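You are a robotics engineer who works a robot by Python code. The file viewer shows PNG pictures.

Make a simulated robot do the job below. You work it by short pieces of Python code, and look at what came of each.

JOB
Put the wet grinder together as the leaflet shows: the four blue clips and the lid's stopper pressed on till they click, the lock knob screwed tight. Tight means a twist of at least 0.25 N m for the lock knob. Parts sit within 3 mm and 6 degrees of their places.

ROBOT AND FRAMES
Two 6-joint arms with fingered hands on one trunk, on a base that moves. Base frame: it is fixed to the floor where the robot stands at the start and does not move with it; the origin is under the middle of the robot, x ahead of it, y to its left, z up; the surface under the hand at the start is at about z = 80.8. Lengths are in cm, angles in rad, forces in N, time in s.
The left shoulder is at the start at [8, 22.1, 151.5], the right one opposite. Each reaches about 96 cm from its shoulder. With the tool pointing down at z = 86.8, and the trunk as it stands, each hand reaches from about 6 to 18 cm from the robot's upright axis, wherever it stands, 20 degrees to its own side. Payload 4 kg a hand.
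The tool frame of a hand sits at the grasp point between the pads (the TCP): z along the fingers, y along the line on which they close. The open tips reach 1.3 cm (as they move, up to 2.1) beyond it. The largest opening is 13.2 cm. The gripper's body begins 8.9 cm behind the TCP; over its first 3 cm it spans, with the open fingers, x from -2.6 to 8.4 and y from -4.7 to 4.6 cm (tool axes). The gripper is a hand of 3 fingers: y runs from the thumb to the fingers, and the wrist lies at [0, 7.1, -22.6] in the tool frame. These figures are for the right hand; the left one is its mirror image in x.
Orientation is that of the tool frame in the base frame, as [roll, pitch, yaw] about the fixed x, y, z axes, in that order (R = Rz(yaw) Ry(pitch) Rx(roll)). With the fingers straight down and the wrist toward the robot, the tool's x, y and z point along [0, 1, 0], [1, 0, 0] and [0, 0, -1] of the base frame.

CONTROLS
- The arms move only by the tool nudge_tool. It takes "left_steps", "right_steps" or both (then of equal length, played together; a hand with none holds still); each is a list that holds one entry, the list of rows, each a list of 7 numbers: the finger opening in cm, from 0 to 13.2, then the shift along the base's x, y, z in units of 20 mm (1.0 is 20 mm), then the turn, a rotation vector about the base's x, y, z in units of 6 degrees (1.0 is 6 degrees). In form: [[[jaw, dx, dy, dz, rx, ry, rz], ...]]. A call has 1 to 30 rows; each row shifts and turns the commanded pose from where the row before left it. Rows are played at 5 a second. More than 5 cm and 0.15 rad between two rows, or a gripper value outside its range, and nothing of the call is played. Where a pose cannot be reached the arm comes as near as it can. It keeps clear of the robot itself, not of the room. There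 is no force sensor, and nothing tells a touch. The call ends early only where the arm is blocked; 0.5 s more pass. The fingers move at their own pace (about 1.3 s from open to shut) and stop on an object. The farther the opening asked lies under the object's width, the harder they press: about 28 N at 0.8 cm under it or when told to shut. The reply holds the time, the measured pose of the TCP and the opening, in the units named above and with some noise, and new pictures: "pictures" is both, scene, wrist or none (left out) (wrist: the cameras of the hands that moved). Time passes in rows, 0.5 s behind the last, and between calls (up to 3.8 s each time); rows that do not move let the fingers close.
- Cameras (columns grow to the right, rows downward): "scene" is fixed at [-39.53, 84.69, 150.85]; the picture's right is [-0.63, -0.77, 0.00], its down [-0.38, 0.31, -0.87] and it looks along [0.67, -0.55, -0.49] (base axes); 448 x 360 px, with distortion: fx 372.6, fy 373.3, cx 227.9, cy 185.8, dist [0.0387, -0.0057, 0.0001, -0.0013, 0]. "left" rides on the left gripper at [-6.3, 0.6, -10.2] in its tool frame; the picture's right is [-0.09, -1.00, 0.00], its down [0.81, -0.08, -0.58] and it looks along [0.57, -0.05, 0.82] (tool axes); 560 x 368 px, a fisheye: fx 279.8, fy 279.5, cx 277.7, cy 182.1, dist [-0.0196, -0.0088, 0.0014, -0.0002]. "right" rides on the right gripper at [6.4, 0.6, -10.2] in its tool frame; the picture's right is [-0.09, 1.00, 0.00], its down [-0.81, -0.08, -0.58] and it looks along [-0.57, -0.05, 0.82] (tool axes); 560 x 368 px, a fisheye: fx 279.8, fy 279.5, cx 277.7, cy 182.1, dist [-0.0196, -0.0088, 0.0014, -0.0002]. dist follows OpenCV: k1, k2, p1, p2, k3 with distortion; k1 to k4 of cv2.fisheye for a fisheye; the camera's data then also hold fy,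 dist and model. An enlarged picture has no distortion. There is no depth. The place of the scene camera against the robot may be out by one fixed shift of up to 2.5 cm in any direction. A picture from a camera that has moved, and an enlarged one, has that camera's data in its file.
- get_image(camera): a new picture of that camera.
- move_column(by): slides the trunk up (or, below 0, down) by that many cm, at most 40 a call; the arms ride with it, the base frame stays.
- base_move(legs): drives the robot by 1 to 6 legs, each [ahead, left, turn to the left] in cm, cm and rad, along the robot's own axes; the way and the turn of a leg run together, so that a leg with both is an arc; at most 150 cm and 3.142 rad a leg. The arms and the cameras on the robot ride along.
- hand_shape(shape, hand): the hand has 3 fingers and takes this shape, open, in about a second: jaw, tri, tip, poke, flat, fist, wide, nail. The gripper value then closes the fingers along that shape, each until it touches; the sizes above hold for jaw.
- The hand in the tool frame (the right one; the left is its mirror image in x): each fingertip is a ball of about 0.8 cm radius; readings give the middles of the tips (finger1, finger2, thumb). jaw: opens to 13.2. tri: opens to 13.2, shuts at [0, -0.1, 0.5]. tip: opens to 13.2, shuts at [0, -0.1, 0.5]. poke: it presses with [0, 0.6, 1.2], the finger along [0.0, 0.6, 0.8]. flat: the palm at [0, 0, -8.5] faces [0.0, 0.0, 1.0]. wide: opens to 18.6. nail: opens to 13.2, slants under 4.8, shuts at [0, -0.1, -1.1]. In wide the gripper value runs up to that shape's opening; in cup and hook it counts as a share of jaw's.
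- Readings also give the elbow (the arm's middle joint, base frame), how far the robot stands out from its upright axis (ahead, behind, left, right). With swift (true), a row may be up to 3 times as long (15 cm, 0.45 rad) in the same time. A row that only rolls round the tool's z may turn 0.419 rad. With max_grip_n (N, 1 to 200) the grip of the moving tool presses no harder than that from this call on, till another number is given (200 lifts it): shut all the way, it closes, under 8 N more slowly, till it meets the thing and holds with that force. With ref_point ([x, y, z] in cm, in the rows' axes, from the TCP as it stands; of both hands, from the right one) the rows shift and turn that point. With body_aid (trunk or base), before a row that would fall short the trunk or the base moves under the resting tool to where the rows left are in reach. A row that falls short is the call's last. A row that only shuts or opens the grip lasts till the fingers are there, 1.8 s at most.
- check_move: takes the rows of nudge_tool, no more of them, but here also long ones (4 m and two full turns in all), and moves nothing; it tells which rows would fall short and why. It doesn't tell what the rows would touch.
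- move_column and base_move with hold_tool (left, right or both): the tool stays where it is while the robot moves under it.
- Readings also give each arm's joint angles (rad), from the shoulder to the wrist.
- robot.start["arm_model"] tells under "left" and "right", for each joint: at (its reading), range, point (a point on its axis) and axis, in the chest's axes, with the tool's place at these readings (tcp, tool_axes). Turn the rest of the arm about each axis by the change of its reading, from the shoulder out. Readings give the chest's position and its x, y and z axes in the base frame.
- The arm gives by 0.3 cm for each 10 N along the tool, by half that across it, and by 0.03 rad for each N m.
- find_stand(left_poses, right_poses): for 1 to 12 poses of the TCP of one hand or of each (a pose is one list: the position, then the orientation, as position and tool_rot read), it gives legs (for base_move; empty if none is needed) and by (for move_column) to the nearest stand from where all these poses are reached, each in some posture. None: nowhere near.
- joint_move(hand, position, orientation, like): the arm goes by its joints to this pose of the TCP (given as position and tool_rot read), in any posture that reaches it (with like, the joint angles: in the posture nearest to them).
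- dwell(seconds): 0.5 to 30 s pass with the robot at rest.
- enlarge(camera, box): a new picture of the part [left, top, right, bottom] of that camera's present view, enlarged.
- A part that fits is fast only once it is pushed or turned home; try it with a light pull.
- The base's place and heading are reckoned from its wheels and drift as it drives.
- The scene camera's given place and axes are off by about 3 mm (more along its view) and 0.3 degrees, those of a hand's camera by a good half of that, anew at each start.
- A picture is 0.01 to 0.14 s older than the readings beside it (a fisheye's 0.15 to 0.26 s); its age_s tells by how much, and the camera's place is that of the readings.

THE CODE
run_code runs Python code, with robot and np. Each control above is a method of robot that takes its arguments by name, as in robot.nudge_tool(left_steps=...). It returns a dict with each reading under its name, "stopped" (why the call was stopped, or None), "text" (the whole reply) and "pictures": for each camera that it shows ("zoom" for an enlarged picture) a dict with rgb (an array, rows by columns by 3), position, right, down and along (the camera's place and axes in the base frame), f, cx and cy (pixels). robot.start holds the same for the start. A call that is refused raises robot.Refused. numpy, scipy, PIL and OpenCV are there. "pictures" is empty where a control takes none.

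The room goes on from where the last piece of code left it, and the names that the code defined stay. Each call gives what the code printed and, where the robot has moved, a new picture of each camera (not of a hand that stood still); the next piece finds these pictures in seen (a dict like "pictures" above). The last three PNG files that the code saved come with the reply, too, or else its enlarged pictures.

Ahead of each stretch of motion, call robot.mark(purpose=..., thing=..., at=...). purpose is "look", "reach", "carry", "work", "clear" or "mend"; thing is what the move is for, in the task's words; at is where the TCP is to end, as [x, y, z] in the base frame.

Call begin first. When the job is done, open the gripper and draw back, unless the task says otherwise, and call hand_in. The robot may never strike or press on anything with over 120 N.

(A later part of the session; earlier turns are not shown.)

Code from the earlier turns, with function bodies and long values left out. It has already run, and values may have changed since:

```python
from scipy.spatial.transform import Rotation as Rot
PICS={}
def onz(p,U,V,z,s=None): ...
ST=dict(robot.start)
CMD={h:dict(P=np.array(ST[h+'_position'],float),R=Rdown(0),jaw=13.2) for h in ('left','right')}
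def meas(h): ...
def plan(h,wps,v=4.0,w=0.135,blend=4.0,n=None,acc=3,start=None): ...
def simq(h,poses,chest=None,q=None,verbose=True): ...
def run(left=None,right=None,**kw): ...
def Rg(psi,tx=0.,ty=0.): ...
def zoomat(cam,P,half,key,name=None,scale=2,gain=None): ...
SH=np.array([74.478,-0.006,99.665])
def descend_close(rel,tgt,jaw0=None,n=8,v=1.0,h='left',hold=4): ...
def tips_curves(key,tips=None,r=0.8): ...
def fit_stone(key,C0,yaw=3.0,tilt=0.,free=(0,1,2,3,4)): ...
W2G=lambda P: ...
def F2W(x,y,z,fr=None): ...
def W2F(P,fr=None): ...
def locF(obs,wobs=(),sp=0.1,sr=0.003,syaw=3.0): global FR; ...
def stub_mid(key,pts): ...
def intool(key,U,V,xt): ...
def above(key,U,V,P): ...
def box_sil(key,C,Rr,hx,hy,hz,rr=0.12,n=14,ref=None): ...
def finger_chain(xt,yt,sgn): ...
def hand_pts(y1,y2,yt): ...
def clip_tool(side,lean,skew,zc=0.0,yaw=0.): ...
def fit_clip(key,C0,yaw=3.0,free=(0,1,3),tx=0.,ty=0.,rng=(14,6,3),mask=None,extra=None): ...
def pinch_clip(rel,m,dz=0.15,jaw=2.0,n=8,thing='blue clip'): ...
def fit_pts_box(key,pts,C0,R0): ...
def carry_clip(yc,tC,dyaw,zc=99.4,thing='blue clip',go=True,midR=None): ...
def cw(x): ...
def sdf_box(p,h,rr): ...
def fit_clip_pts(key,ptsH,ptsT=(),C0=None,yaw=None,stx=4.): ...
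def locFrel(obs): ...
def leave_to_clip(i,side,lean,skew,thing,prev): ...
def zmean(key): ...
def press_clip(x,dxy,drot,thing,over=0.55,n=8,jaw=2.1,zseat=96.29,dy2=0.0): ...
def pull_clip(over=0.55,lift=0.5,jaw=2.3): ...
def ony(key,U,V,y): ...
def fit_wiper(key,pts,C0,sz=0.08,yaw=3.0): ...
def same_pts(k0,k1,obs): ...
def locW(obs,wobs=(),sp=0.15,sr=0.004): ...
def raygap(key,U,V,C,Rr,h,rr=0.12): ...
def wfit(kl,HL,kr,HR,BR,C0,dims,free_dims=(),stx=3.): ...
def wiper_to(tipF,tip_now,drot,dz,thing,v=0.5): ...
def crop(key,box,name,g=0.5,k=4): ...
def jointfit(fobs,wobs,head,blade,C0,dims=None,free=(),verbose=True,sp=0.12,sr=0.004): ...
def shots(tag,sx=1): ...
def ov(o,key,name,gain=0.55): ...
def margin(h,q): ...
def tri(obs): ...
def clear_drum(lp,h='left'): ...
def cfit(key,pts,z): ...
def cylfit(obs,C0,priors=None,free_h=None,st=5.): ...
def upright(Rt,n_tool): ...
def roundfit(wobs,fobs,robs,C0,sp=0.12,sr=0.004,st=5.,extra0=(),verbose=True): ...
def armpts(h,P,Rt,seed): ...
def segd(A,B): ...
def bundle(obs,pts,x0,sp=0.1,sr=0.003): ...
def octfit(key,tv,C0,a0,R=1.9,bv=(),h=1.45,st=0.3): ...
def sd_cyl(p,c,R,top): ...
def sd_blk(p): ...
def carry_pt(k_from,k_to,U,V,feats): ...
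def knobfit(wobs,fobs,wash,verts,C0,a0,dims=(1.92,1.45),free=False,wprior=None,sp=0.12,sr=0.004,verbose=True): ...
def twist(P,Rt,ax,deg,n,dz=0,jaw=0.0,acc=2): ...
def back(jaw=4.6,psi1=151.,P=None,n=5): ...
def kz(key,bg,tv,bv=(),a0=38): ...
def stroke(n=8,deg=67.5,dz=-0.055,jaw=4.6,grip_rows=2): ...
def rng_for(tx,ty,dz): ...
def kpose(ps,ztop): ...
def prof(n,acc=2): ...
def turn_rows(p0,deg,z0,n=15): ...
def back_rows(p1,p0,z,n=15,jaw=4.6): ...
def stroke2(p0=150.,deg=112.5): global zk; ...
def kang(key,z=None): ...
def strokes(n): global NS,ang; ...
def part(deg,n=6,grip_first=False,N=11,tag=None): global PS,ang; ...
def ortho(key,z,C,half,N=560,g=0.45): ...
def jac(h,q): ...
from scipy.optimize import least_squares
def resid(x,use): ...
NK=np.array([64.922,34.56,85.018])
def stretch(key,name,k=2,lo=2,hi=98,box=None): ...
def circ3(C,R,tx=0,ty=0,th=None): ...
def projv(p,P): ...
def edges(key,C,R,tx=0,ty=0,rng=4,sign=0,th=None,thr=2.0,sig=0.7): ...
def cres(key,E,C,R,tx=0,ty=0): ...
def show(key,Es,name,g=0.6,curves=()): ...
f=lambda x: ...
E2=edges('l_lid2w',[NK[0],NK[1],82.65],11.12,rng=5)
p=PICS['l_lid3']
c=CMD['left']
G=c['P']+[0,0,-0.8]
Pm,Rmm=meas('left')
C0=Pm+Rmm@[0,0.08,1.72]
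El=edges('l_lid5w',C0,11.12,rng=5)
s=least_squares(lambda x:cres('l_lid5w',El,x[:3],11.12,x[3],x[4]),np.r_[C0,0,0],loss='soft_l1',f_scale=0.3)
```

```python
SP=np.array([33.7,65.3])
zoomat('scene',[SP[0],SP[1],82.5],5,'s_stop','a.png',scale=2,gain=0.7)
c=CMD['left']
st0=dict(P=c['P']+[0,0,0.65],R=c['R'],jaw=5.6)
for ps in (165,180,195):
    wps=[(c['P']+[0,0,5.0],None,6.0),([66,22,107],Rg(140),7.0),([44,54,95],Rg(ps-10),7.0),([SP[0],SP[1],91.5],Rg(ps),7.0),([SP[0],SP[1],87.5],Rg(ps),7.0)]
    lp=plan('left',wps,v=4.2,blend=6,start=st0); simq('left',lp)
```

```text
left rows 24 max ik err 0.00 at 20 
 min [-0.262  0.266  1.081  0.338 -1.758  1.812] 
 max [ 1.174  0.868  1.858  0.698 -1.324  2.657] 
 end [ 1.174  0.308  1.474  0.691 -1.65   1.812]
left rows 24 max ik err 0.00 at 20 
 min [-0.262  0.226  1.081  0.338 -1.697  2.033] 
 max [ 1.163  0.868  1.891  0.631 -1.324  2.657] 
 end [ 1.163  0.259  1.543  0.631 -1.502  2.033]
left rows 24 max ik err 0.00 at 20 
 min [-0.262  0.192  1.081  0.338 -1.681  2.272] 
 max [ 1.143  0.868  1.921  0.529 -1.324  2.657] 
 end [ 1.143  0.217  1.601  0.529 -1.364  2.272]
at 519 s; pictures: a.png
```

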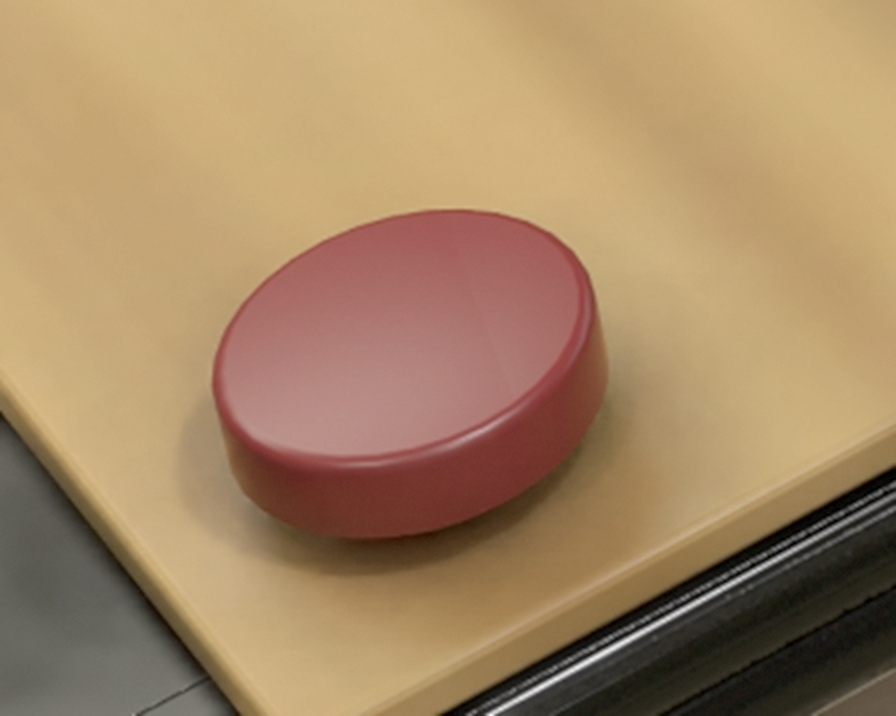

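```python
c=CMD['left']; ps=165
robot.mark(purpose='clear',thing='lid',at=(c['P']+[0,0,0.65]).tolist())
run(left=[(c['P']+[0,0,0.4],c['R'],5.6),(c['P']+[0,0,0.65],c['R'],5.6)])
wps=[(c['P']+[0,0,5.0],None,6.0),([66,22,107],Rg(140),7.0),([44,54,95],Rg(ps-10),7.0),([SP[0],SP[1],91.5],Rg(ps),7.0),([SP[0],SP[1],87.5],Rg(ps),7.0)]
lp=plan('left',wps,v=4.2,blend=6)
robot.mark(purpose='reach',thing="lid's stopper",at=[SP[0],SP[1],87.5])
run(left=lp)
zoomat('left',[SP[0],SP[1],82.7],4.5,'l_st1','a.png',scale=2,gain=0.7)
zoomat('right',[SH[0],SH[1],104],4,'r_nk','b.png',scale=2,gain=0.7)
zoomat('right',[SH[0],SH[1],103],14,'r_lid6w','c.png',scale=2,gain=0.7)
```

```text
left P [ 74.53  -0.05 104.34] err [-0.118 -0.124  0.14 ] psi 135.0 roterr(deg) [0.19 0.02 0.01] w 5.25 q [-0.274  0.826  1.117  0.326 -1.323  2.651] t 519.8 stopped None
left P [33.61 65.37 87.5 ] err [-0.09  0.07  0.  ] psi 165.1 roterr(deg) [0.19 0.28 0.15] w 6.87 q [ 1.176  0.291  1.51   0.691 -1.66   1.819] t 525.9 stopped None
at 526 s; pictures: scene, left, a.png, b.png, c.png
```

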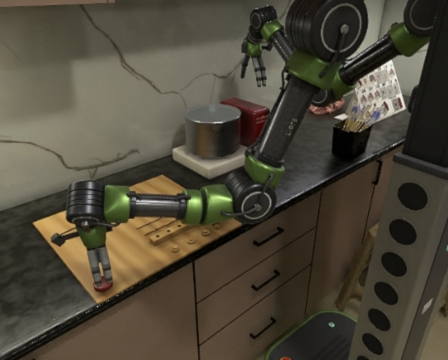

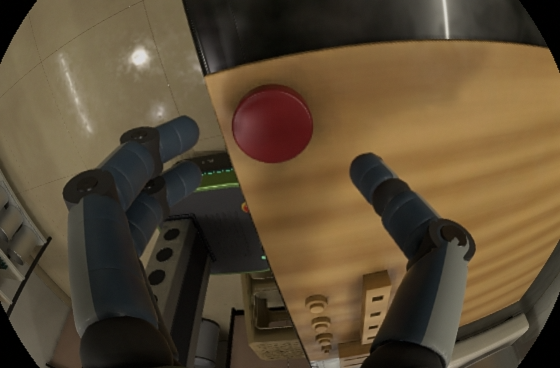

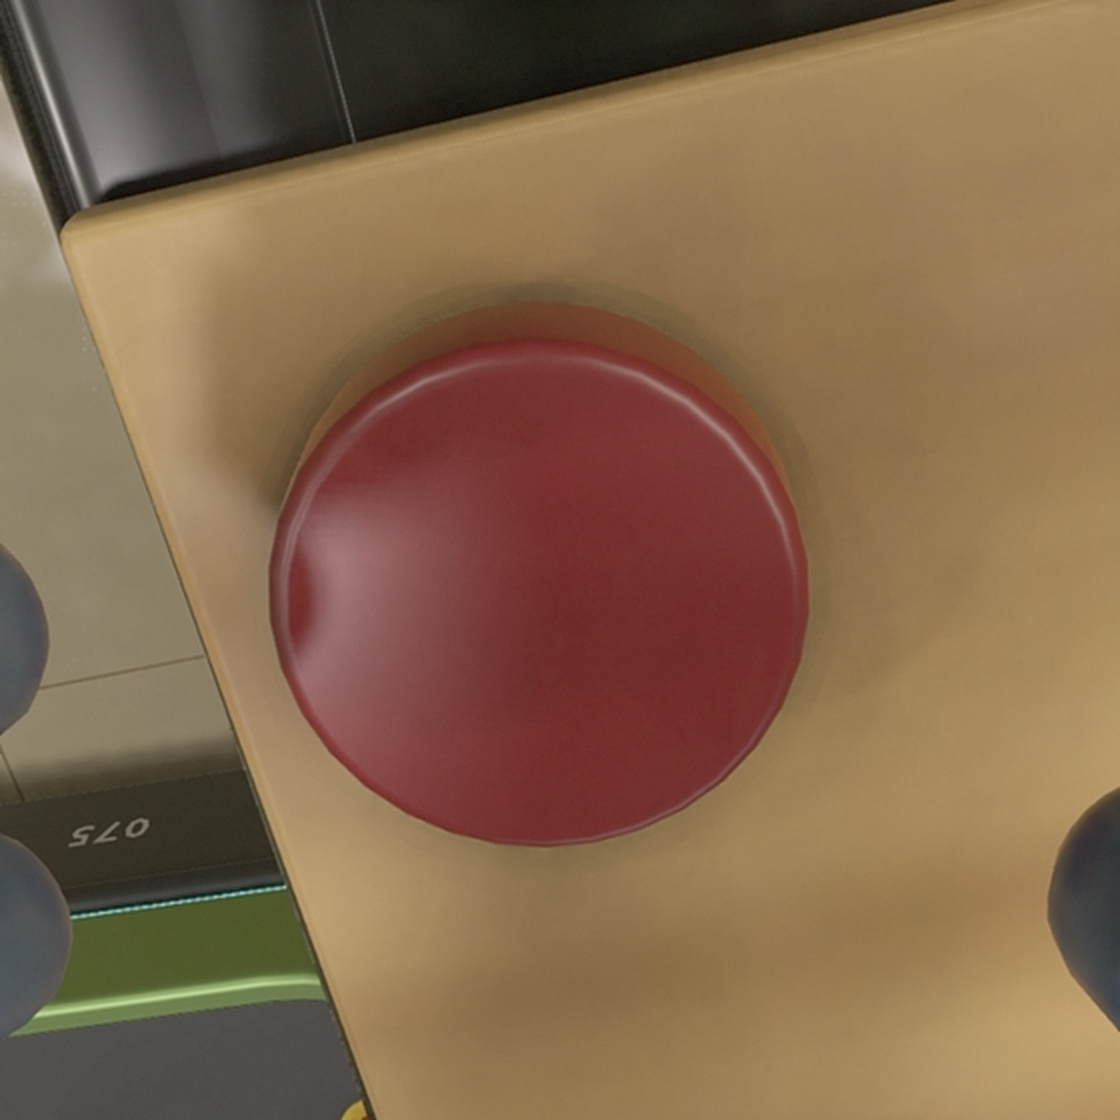

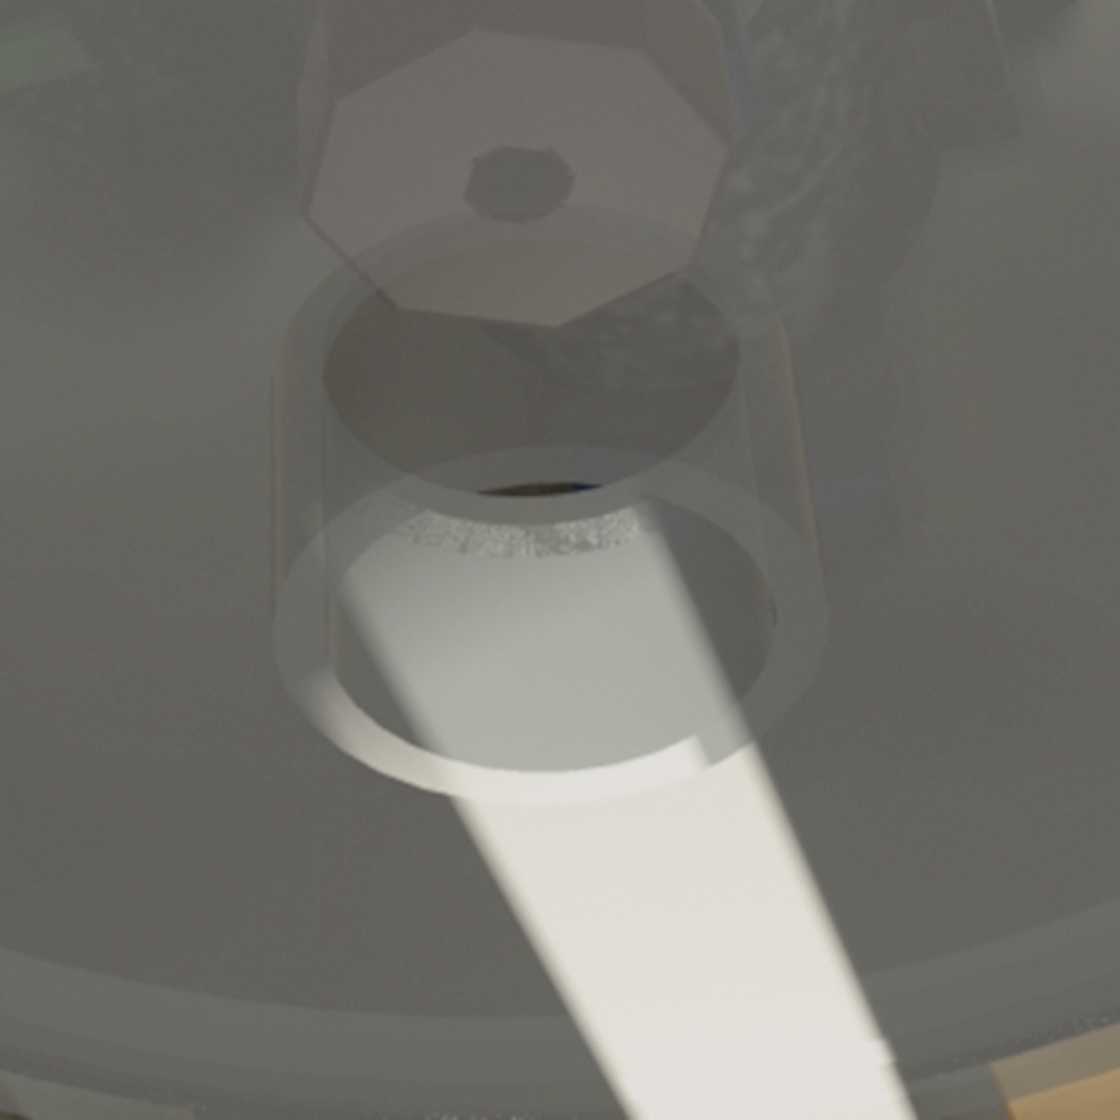

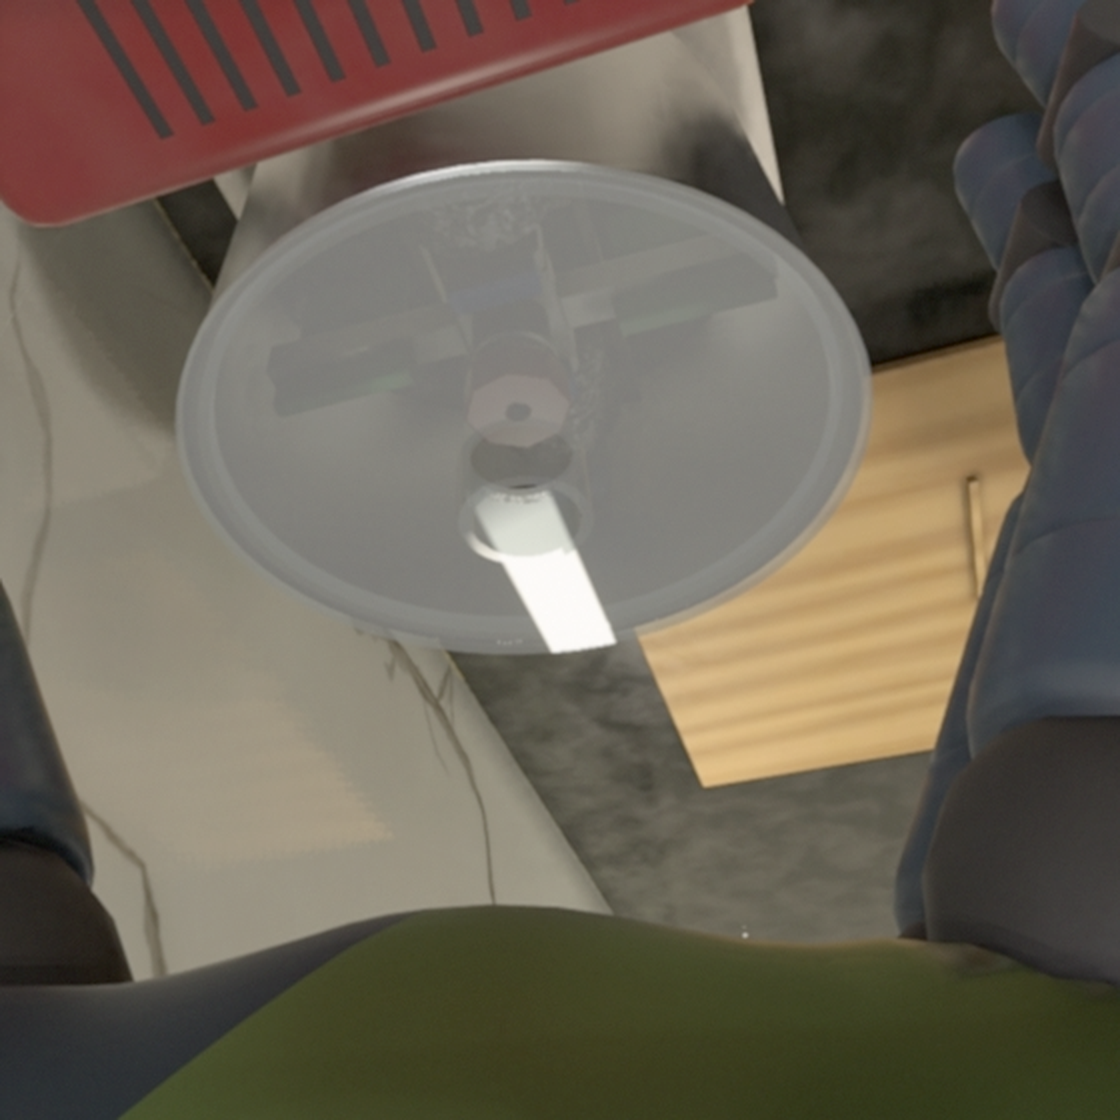

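```python
print(PICS['s_stop']['rgb'].shape)
def fitc(key,pts,z,s=2):
    Q=np.array([onz(PICS[key],u,v,z,s) for u,v in pts]); ss=least_squares(lambda x:np.hypot(Q[:,0]-x[0],Q[:,1]-x[1])-x[2],np.r_[Q[:,:2].mean(0),2]); return ss.x,np.abs(ss.fun).max()
top=[(212,380),(445,209),(594,295),(300,250),(550,235),(235,305)]; bot=[(380,539),(607,385),(232,475),(500,503),(290,522),(570,450)]
for z in (83.0,83.3,83.6,83.9):
    ct,e=fitc('s_stop',top,z)
    best=min((np.linalg.norm(fitc('s_stop',bot,z-h)[0][:2]-ct[:2]),h) for h in np.arange(0.8,2,0.02))
    print(z,ct,e,best,fitc('s_stop',bot,z-best[1])[0], '| L',fitc('l_st1',[(269,590),(808,590),(545,847),(540,338),(350,775),(740,765),(720,400),(350,415)],z))
zoomat('scene',[SP[0],SP[1],84.5],6,'s_stop2','a.png',scale=2,gain=0.7)
print(ST['left_fingertips'])
# board plane from the left camera: corner seen by both cameras
print([onz(PICS['l_st1'],65,228,z,2) for z in (81.3,81.6)])
```

```text
(358, 448, 3)
83.0 [33.889 65.691  2.299] 0.03463449834029264 (np.float64(0.02356554119603657), np.float64(1.1200000000000003)) [33.888 65.668  2.313] | L (array([33.529, 65.384,  2.347]), np.float64(0.03524219070023893))
83.3 [33.558 65.781  2.289] 0.03447883487189163 (np.float64(0.02529238291664293), np.float64(1.1200000000000003)) [33.562 65.756  2.303] | L (array([33.558, 65.513,  2.299]), np.float64(0.034521659059154164))
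83.6 [33.226 65.871  2.278] 0.034323171410621356 (np.float64(0.023622150892259268), np.float64(1.1000000000000003)) [33.214 65.85   2.292] | L (array([33.587, 65.643,  2.251]), np.float64(0.033801127398772834))
83.9 [32.895 65.96   2.268] 0.03416750793621093 (np.float64(0.022708548097780595), np.float64(1.1000000000000003)) [32.888 65.939  2.281] | L (array([33.616, 65.772,  2.203]), np.float64(0.033080595756702635))
[[-1.15, 4.21, 0.46], [1.18, 4.19, 0.49], [-0.01, -4.31, 0.36]]
[array([29.958, 68.81 , 81.3  ]), array([30.049, 68.863, 81.6  ])]
at 526 s; pictures: a.png
```

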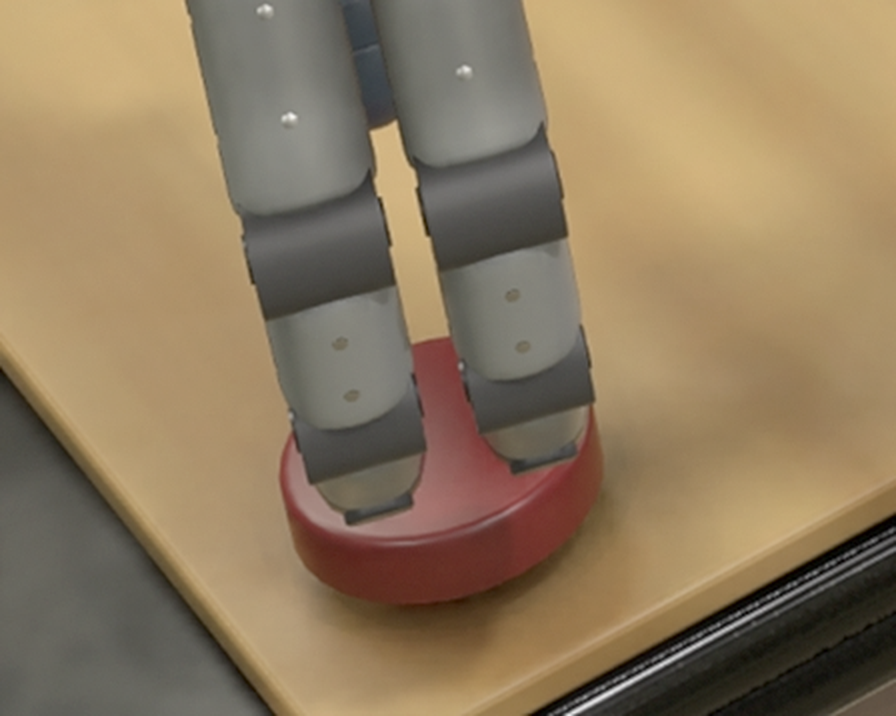

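```python
Pm,Rmm=meas('left'); T=np.array([33.56,65.53,82.87]); rel=T-Pm; print(rel)
robot.mark(purpose='reach',thing="lid's stopper",at=[T[0],T[1],83.3])
descend_close(rel,[0,0.06,0.45],jaw0=5.9,n=20,v=1.2,hold=3)
zoomat('left',[T[0],T[1],83.0],4.0,'l_st2','a.png',scale=2,gain=0.7)
zoomat('scene',[T[0],T[1],83],5,'s_stop3','b.png',scale=2,gain=0.7)
```

```text
[-0.05  0.16 -4.63]
left P [33.46 65.27 83.28] err [-0.248 -0.174 -0.04 ] psi 165.1 roterr(deg) [0.19 0.28 0.15] w 3.92 q [ 1.178  0.284  1.4    0.688 -1.571  1.744] t 529.2 stopped None
[[-1.15, 2.92, 0.59], [1.19, 2.69, 0.46], [-0.04, -2.73, 0.25]]
at 529 s; pictures: scene, left, a.png, b.png
```

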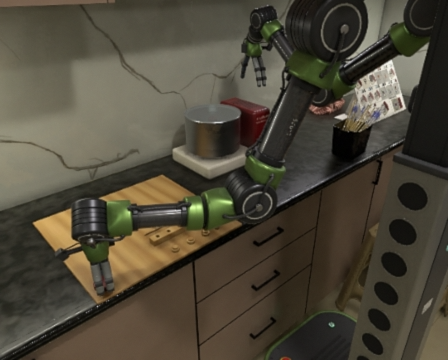

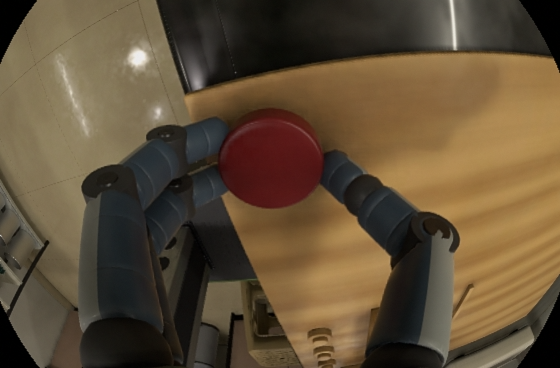

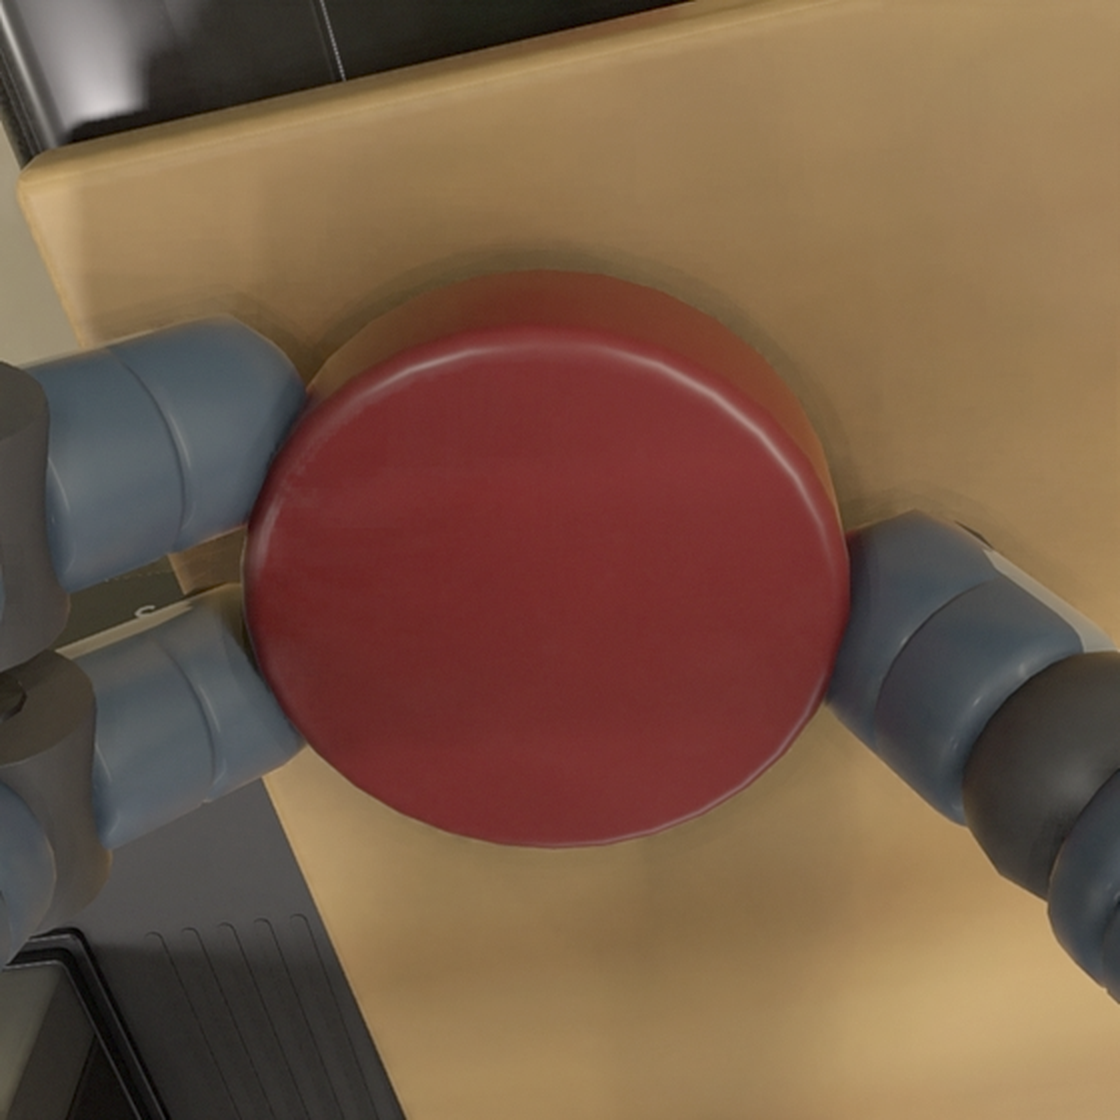

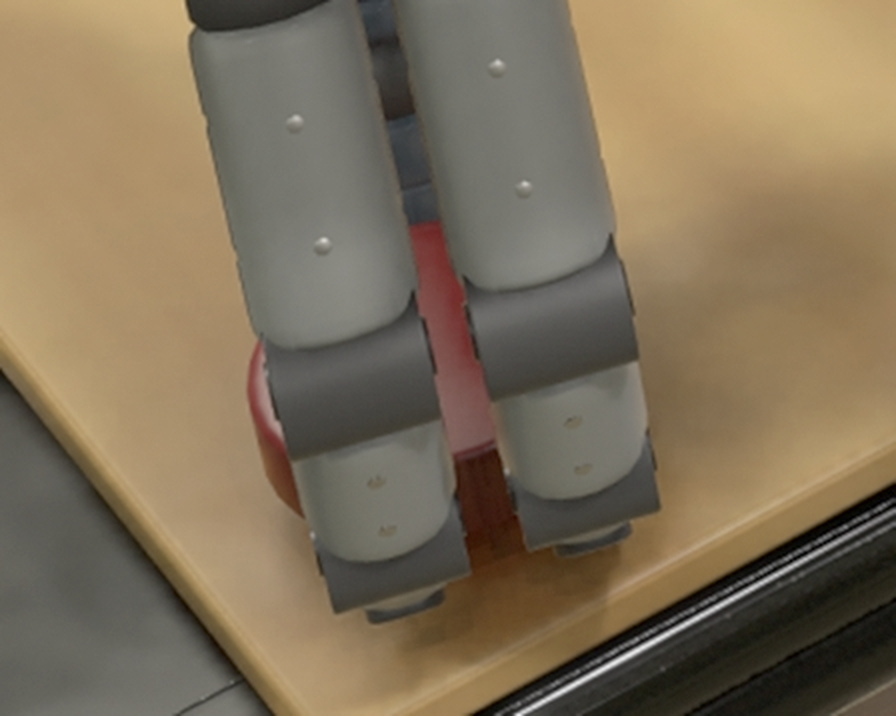

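```python
c=CMD['left']; G=np.array([SH[0]+0.15,SH[1]+0.05,107.7])
wps=[(c['P']+[0,0,6.0],None,None),([46,52,96],Rg(157),None),([66,21,109.5],Rg(140),None),([G[0],G[1]+0.5,110.3],Rg(135),None),(G,Rg(135),None)]
lp=plan('left',wps,v=4.0,blend=5,acc=4); simq('left',lp); print(np.array([p[0] for p in lp]).round(1)[-12:])
robot.mark(purpose='carry',thing="lid's stopper",at=G.tolist())
run(left=lp); print(ST['left_fingertips'])
zoomat('left',[SH[0],SH[1],106],4.5,'l_st3','a.png',scale=2,gain=0.7)
zoomat('right',[SH[0],SH[1],105.5],4,'r_st3','b.png',scale=2,gain=0.7)
zoomat('scene',[SH[0],SH[1],105.5],4,'s_st3','c.png',scale=2,gain=0.7)
```

```text
left rows 26 max ik err 0.00 at 0 
 min [-0.268  0.256  1.111  0.333 -1.753  1.753] 
 max [ 1.175  0.885  1.884  0.692 -1.367  2.673] 
 end [-0.268  0.873  1.111  0.333 -1.367  2.662]
[[ 59.8  30.6 105.3]
 [ 61.8  27.5 106.7]
 [ 63.8  24.4 108. ]
 [ 65.6  21.2 109. ]
 [ 67.3  17.8 109.6]
 [ 68.9  14.2 109.8]
 [ 70.4  10.7 109.9]
 [ 71.9   7.1 110. ]
 [ 73.4   3.5 110.2]
 [ 74.4   1.  110.1]
 [ 74.6   0.2 108.7]
 [ 74.6   0.  107.7]]
left P [ 74.35  -0.04 107.73] err [-0.278 -0.084  0.03 ] psi 135.4 roterr(deg) [-0.19  0.22  0.41] w 3.92 q [-0.272  0.853  1.164  0.325 -1.393  2.681] t 535.8 stopped None
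[[-1.23, 2.81, 0.61], [1.19, 2.69, 0.46], [-0.04, -2.73, 0.25]]
at 536 s; pictures: scene, left, a.png, b.png, c.png
```

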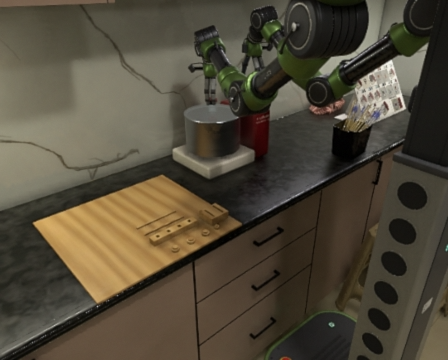

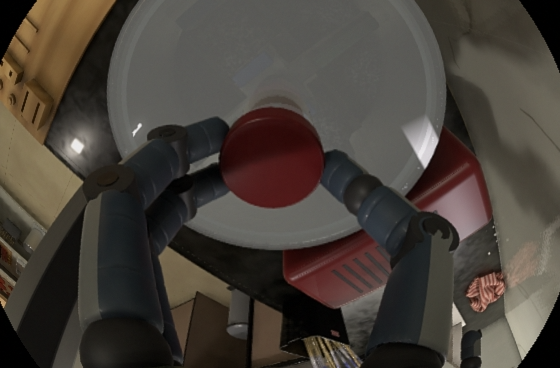

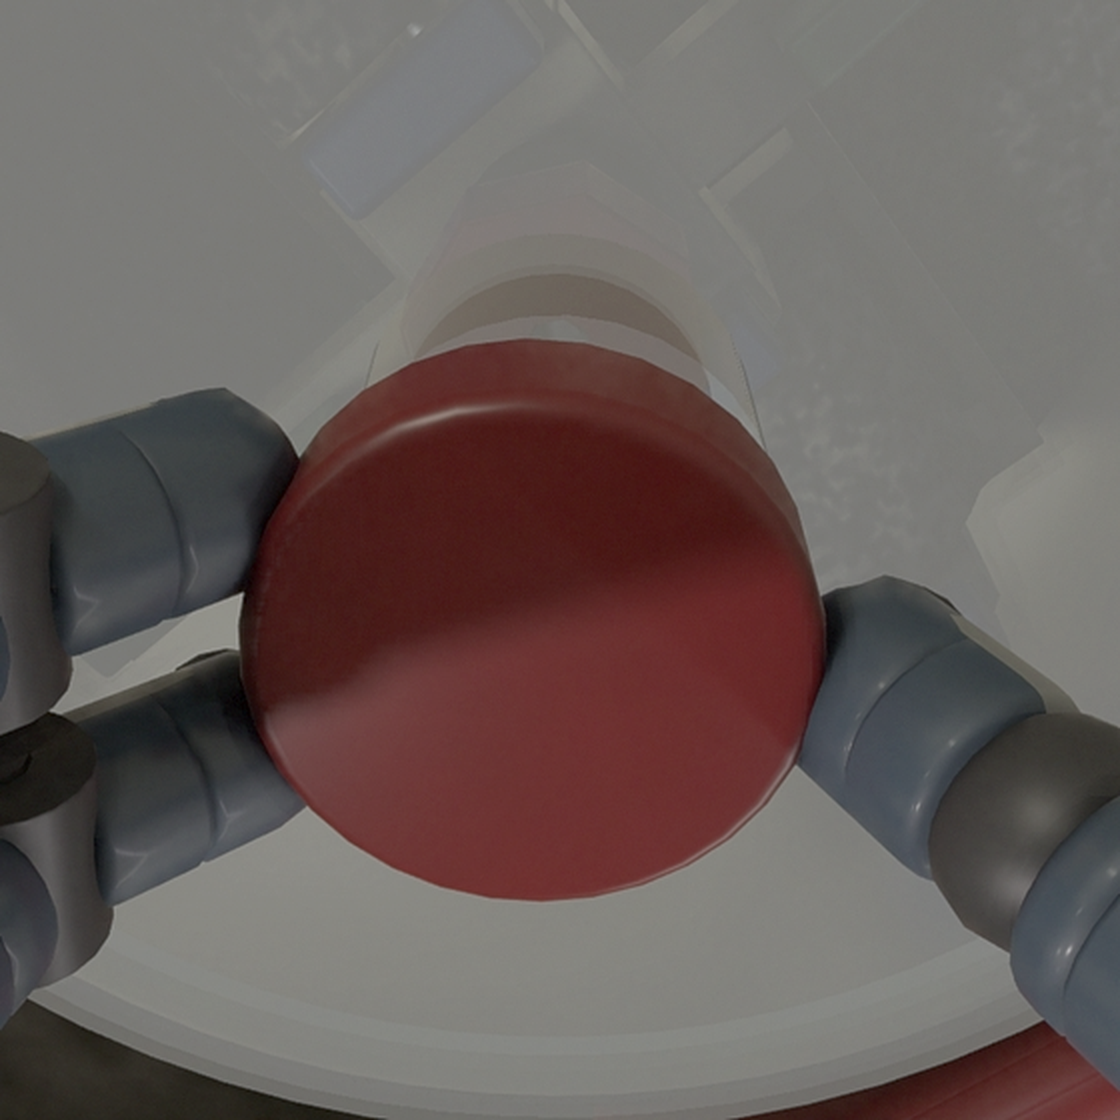

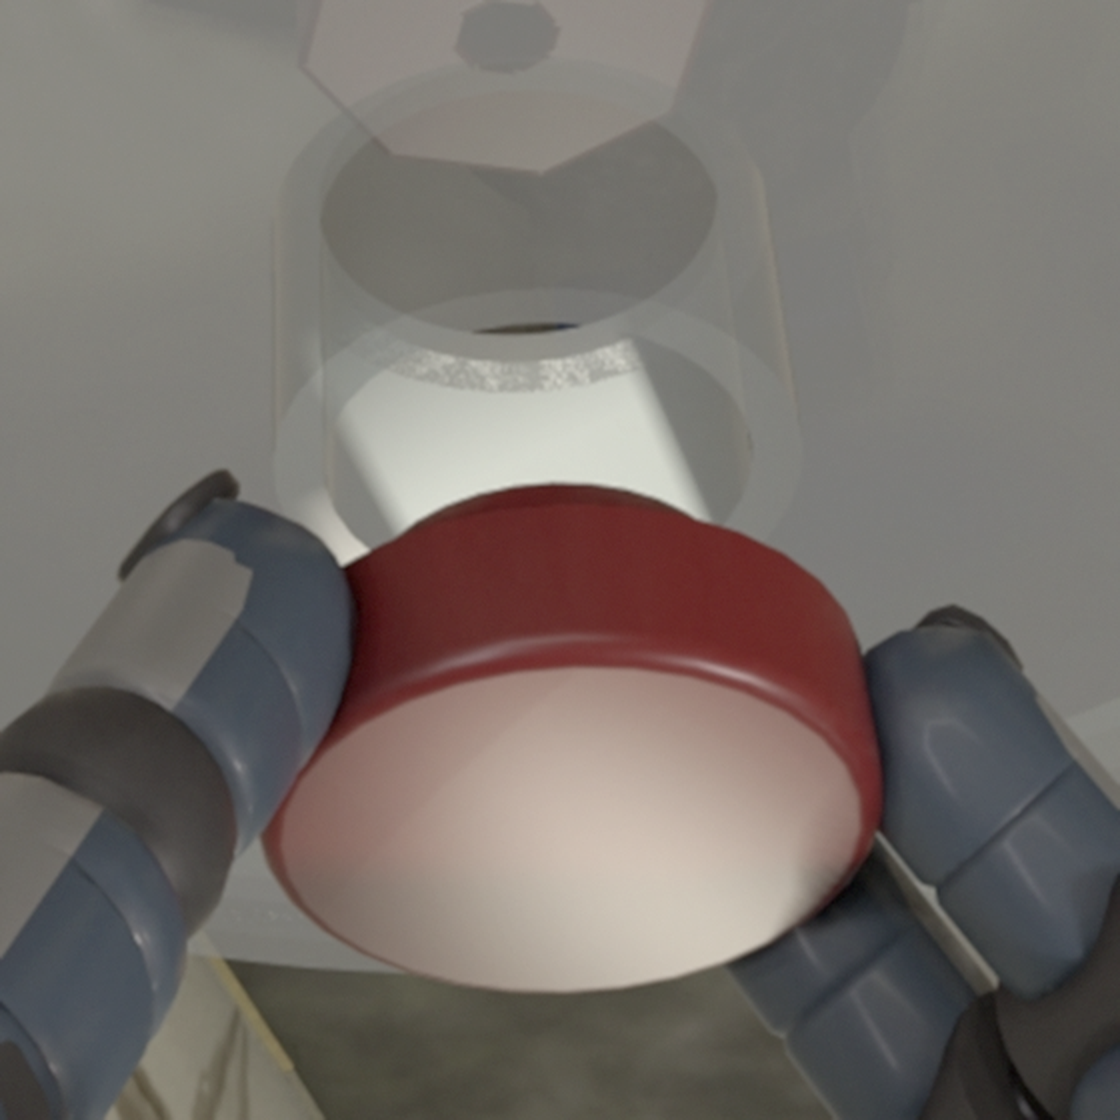

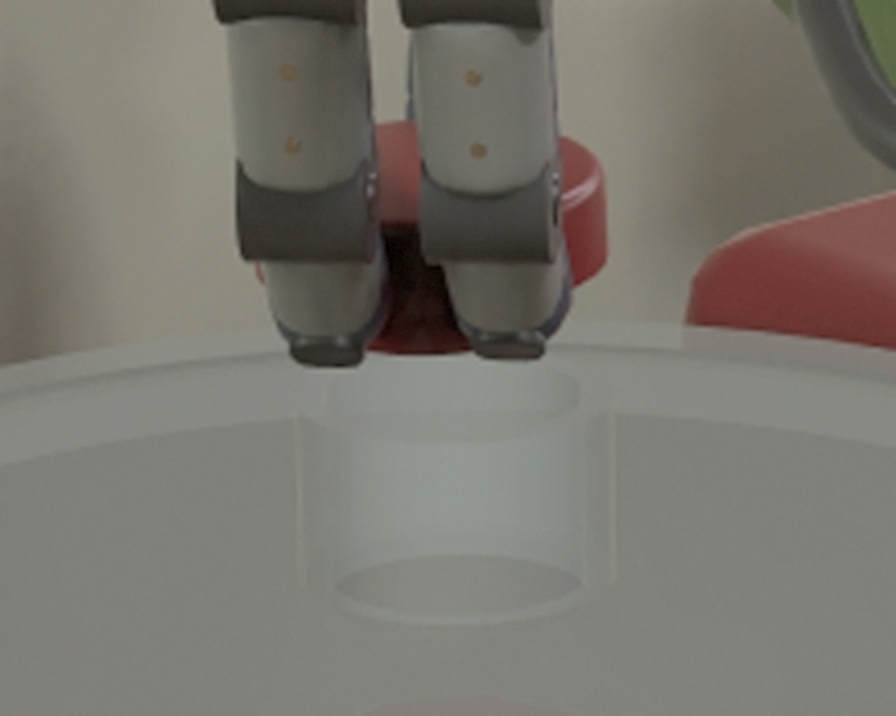

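```python
zoomat('left',[SH[0],SH[1],102.4],15,'l_st3w',None,scale=2,gain=0.7)
El=edges('l_st3w',[SH[0],SH[1],102.55],11.12,rng=6)
s=least_squares(lambda x:cres('l_st3w',El,x[:3],11.12),[SH[0],SH[1],102.5],loss='soft_l1',f_scale=0.3); print('lid L',s.x,np.median(np.abs(s.fun))); LL=s.x
A=lambda pts:(np.array(pts,float)-0.5)/2
O=[('l_st3','s',2.3,0.1,A([(239,640),(826,640),(540,901),(330,825),(750,820),(430,882),(650,880)])),
   ('l_st3','s',2.3,1.2,A([(530,339),(400,370),(660,367),(330,425),(760,450)])),
   ('l_st3','n',1.68,2.37+0.2,A([(555,274),(450,315),(670,320)])),
   ('l_st3','n',2.08,2.37,A([(555,234),(440,265),(660,265)])),
   ('l_st3','n',2.08,0,A([(550,316),(480,326),(640,332)])),
   ('r_st3','s',2.3,0.1,A([(263,840),(560,993),(400,965),(720,963),(882,810),(300,905),(840,890)])),
   ('r_st3','s',2.3,1.2,A([(560,502),(420,527),(720,526),(810,575),(370,552)])),
   ('r_st3','n',1.68,2.37+0.2,A([(520,333),(321,220),(718,195),(400,308),(650,290)])),
   ('r_st3','n',2.08,0,A([(273,465),(803,440),(530,287),(310,380),(760,365)])),
   ('r_st3','n',1.68,0,A([(530,324),(327,470),(753,445),(345,535)]))]
def res(x,v=False):
    N=x[:3]; D=x[3:6]; tx,ty=x[6:8]; off=x[8:11]; out=[]
    Rt=Rot.from_rotvec(np.radians([tx,ty,0])).as_matrix()
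    for k,w,R,d,E in O:
        o=off if k[0]=='r' else 0
        r=cres(k,E,N+o-[0,0,d],R) if w=='n' else cres(k,E,N+D+o-Rt@[0,0,d],R,tx,ty)
        if v: print(k,w,R,r.round(1))
        out+=list(r)
    out+=list(cres('l_st3w',El,N-[0,0,2.37],11.12)*0.7)
    return np.r_[out,off/0.3]
s=least_squares(res,[SH[0],SH[1],104.9,0,0,3,0,0,0,0,0],loss='soft_l1',f_scale=1.0); print(s.x); res(s.x,True); XS=s.x
N=s.x[:3]; D=s.x[3:6]; tx,ty=s.x[6:8]; Rt=Rot.from_rotvec(np.radians([tx,ty,0])).as_matrix(); off=s.x[8:]
show('r_st3',[],'a.png',curves=[circ3(N+off,2.08),circ3(N+off,1.68),circ3(N+D+off-Rt@[0,0,.1],2.3,tx,ty),circ3(N+D+off-Rt@[0,0,1.2],2.3,tx,ty),circ3(N+D+off-Rt@[0,0,2.0],1.62,tx,ty)])
show('l_st3',[],'b.png',curves=[circ3(N,2.08),circ3(N,1.68),circ3(N+D-Rt@[0,0,.1],2.3,tx,ty),circ3(N+D-Rt@[0,0,1.2],2.3,tx,ty),circ3(N+D-Rt@[0,0,2.0],1.62,tx,ty)])
p=PICS['s_st3']; print('scene offset predicted px', (projv(p,N+D-Rt@[0,0,1.2])-projv(p,N))*2, np.array(p['right']))
```

```text
lid L [ 74.476   0.165 102.719] 0.12932263701285887
[ 74.452   0.109 105.061   0.028   0.312   3.045  -1.311  -0.142   0.019   0.01   -0.211]
l_st3 s 2.3 [3.8 0.4 1.  3.2 1.  2.1 1.6]
l_st3 s 2.3 [1.5 2.6 0.8 4.6 1.7]
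l_st3 n 1.68 [2.6 3.  0.9]
l_st3 n 2.08 [-0.3 -1.9  0.4]
l_st3 n 2.08 [ 0.5 -0.1  0.3]
r_st3 s 2.3 [ 2.3 -1.8  1.1 -0.5  1.   2.6  0.9]
r_st3 s 2.3 [0.2 0.1 1.8 2.2 1.9]
r_st3 n 1.68 [ 5.  -0.3 -1.   5.1  6.4]
r_st3 n 2.08 [-1.6 -1.5 -1.  -0.2  1.7]
r_st3 n 1.68 [ 0.2  0.1 -1.8 -4.8]
scene offset predicted px [[ -21.914 -135.191]] [-0.633 -0.774  0.   ]
at 536 s; pictures: a.png, b.png
```

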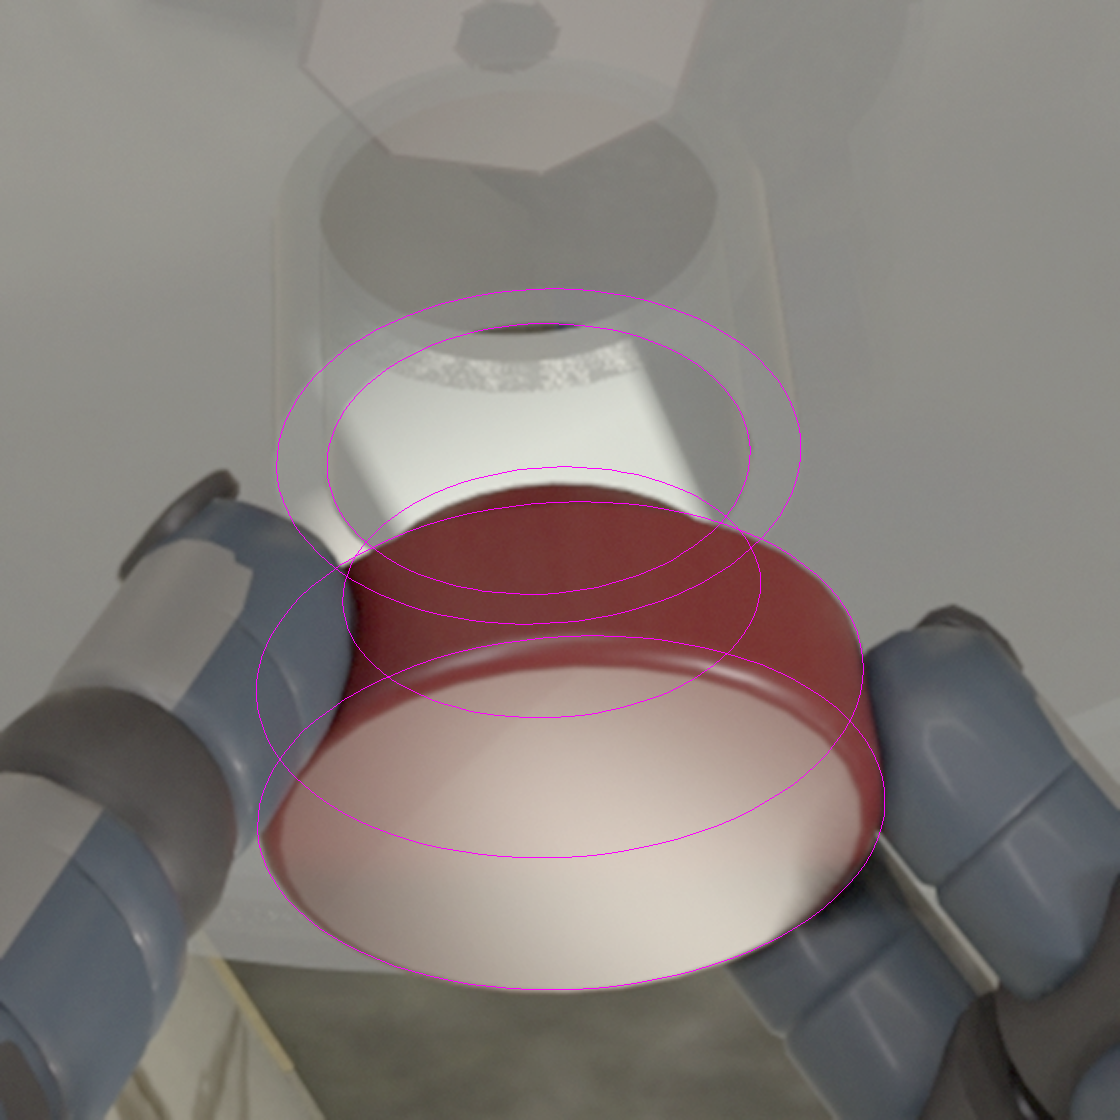

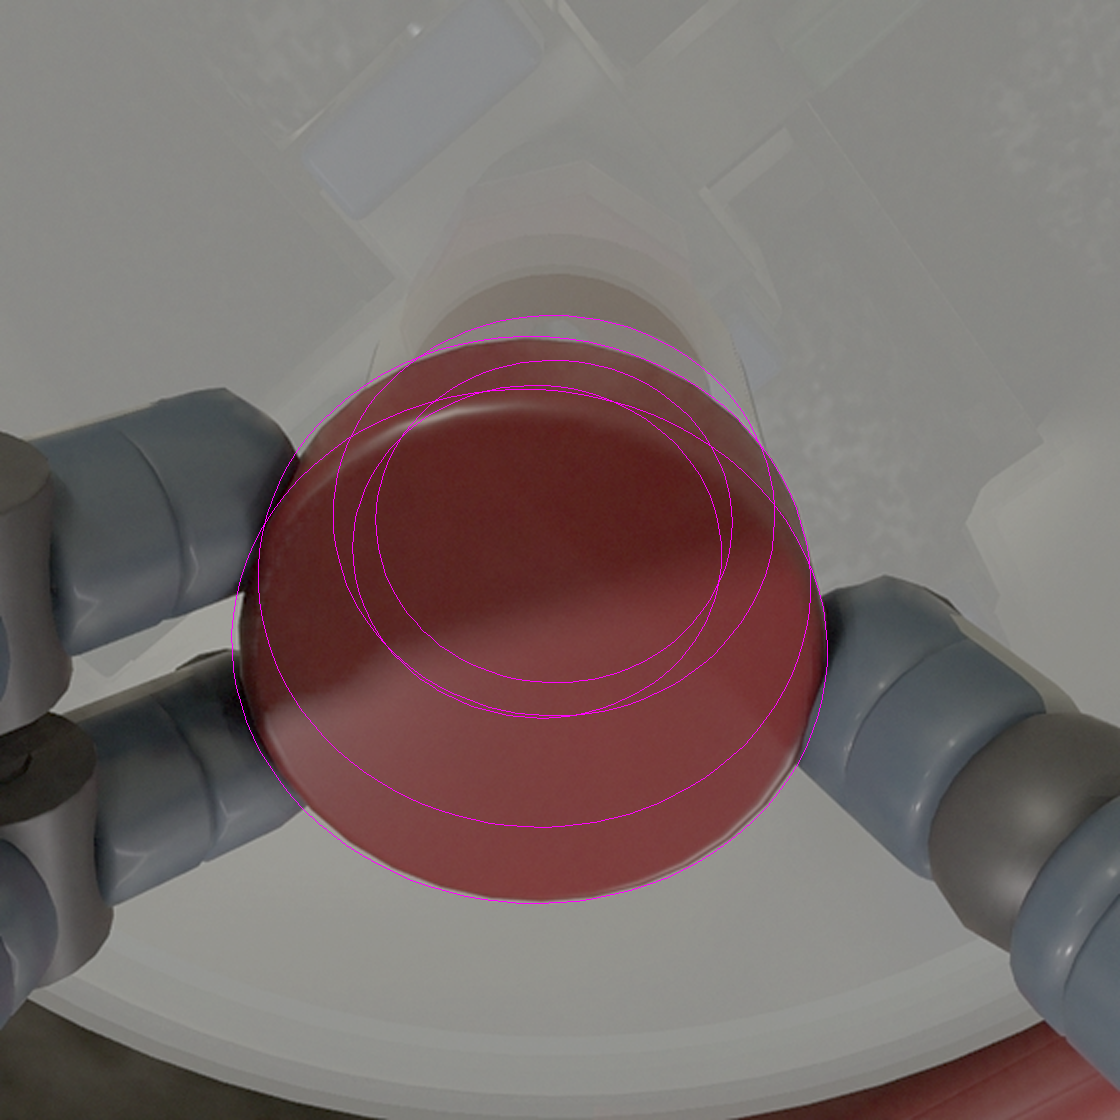

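```python
c=CMD['left']; G=c['P']+[-0.03,-0.29,-0.75]
Rn=Rot.from_rotvec(np.radians([0.7,0,0])).as_matrix()@c['R']
robot.mark(purpose='carry',thing="lid's stopper",at=G.tolist())
run(left=plan('left',[(G,Rn,None)],v=0.35,acc=2)); print(ST['left_fingertips'])
def stopfit(tag,x0,pr=True):
    zoomat('left',[SH[0],SH[1],106],4.5,'l_'+tag,None,scale=2); zoomat('right',[SH[0],SH[1],105.5],4,'r_'+tag,None,scale=2); zoomat('left',[SH[0],SH[1],102.4],15,'lw_'+tag,None,scale=2)
    zoomat('scene',[SH[0],SH[1],105.5],4,'s_'+tag,'c.png',scale=2,gain=0.7)
stopfit('st4',None)
show('r_st4',[],'a.png'); show('l_st4',[],'b.png')
```

```text
left P [ 74.34  -0.07 106.98] err [-0.258  0.176  0.03 ] psi 135.4 roterr(deg) [0.09 0.23 0.42] w 3.92 q [-0.281  0.853  1.147  0.309 -1.379  2.679] t 536.9 stopped None
[[-1.23, 2.81, 0.61], [1.18, 2.61, 0.49], [-0.04, -2.73, 0.25]]
at 537 s; pictures: scene, left, c.png, a.png, b.png
```

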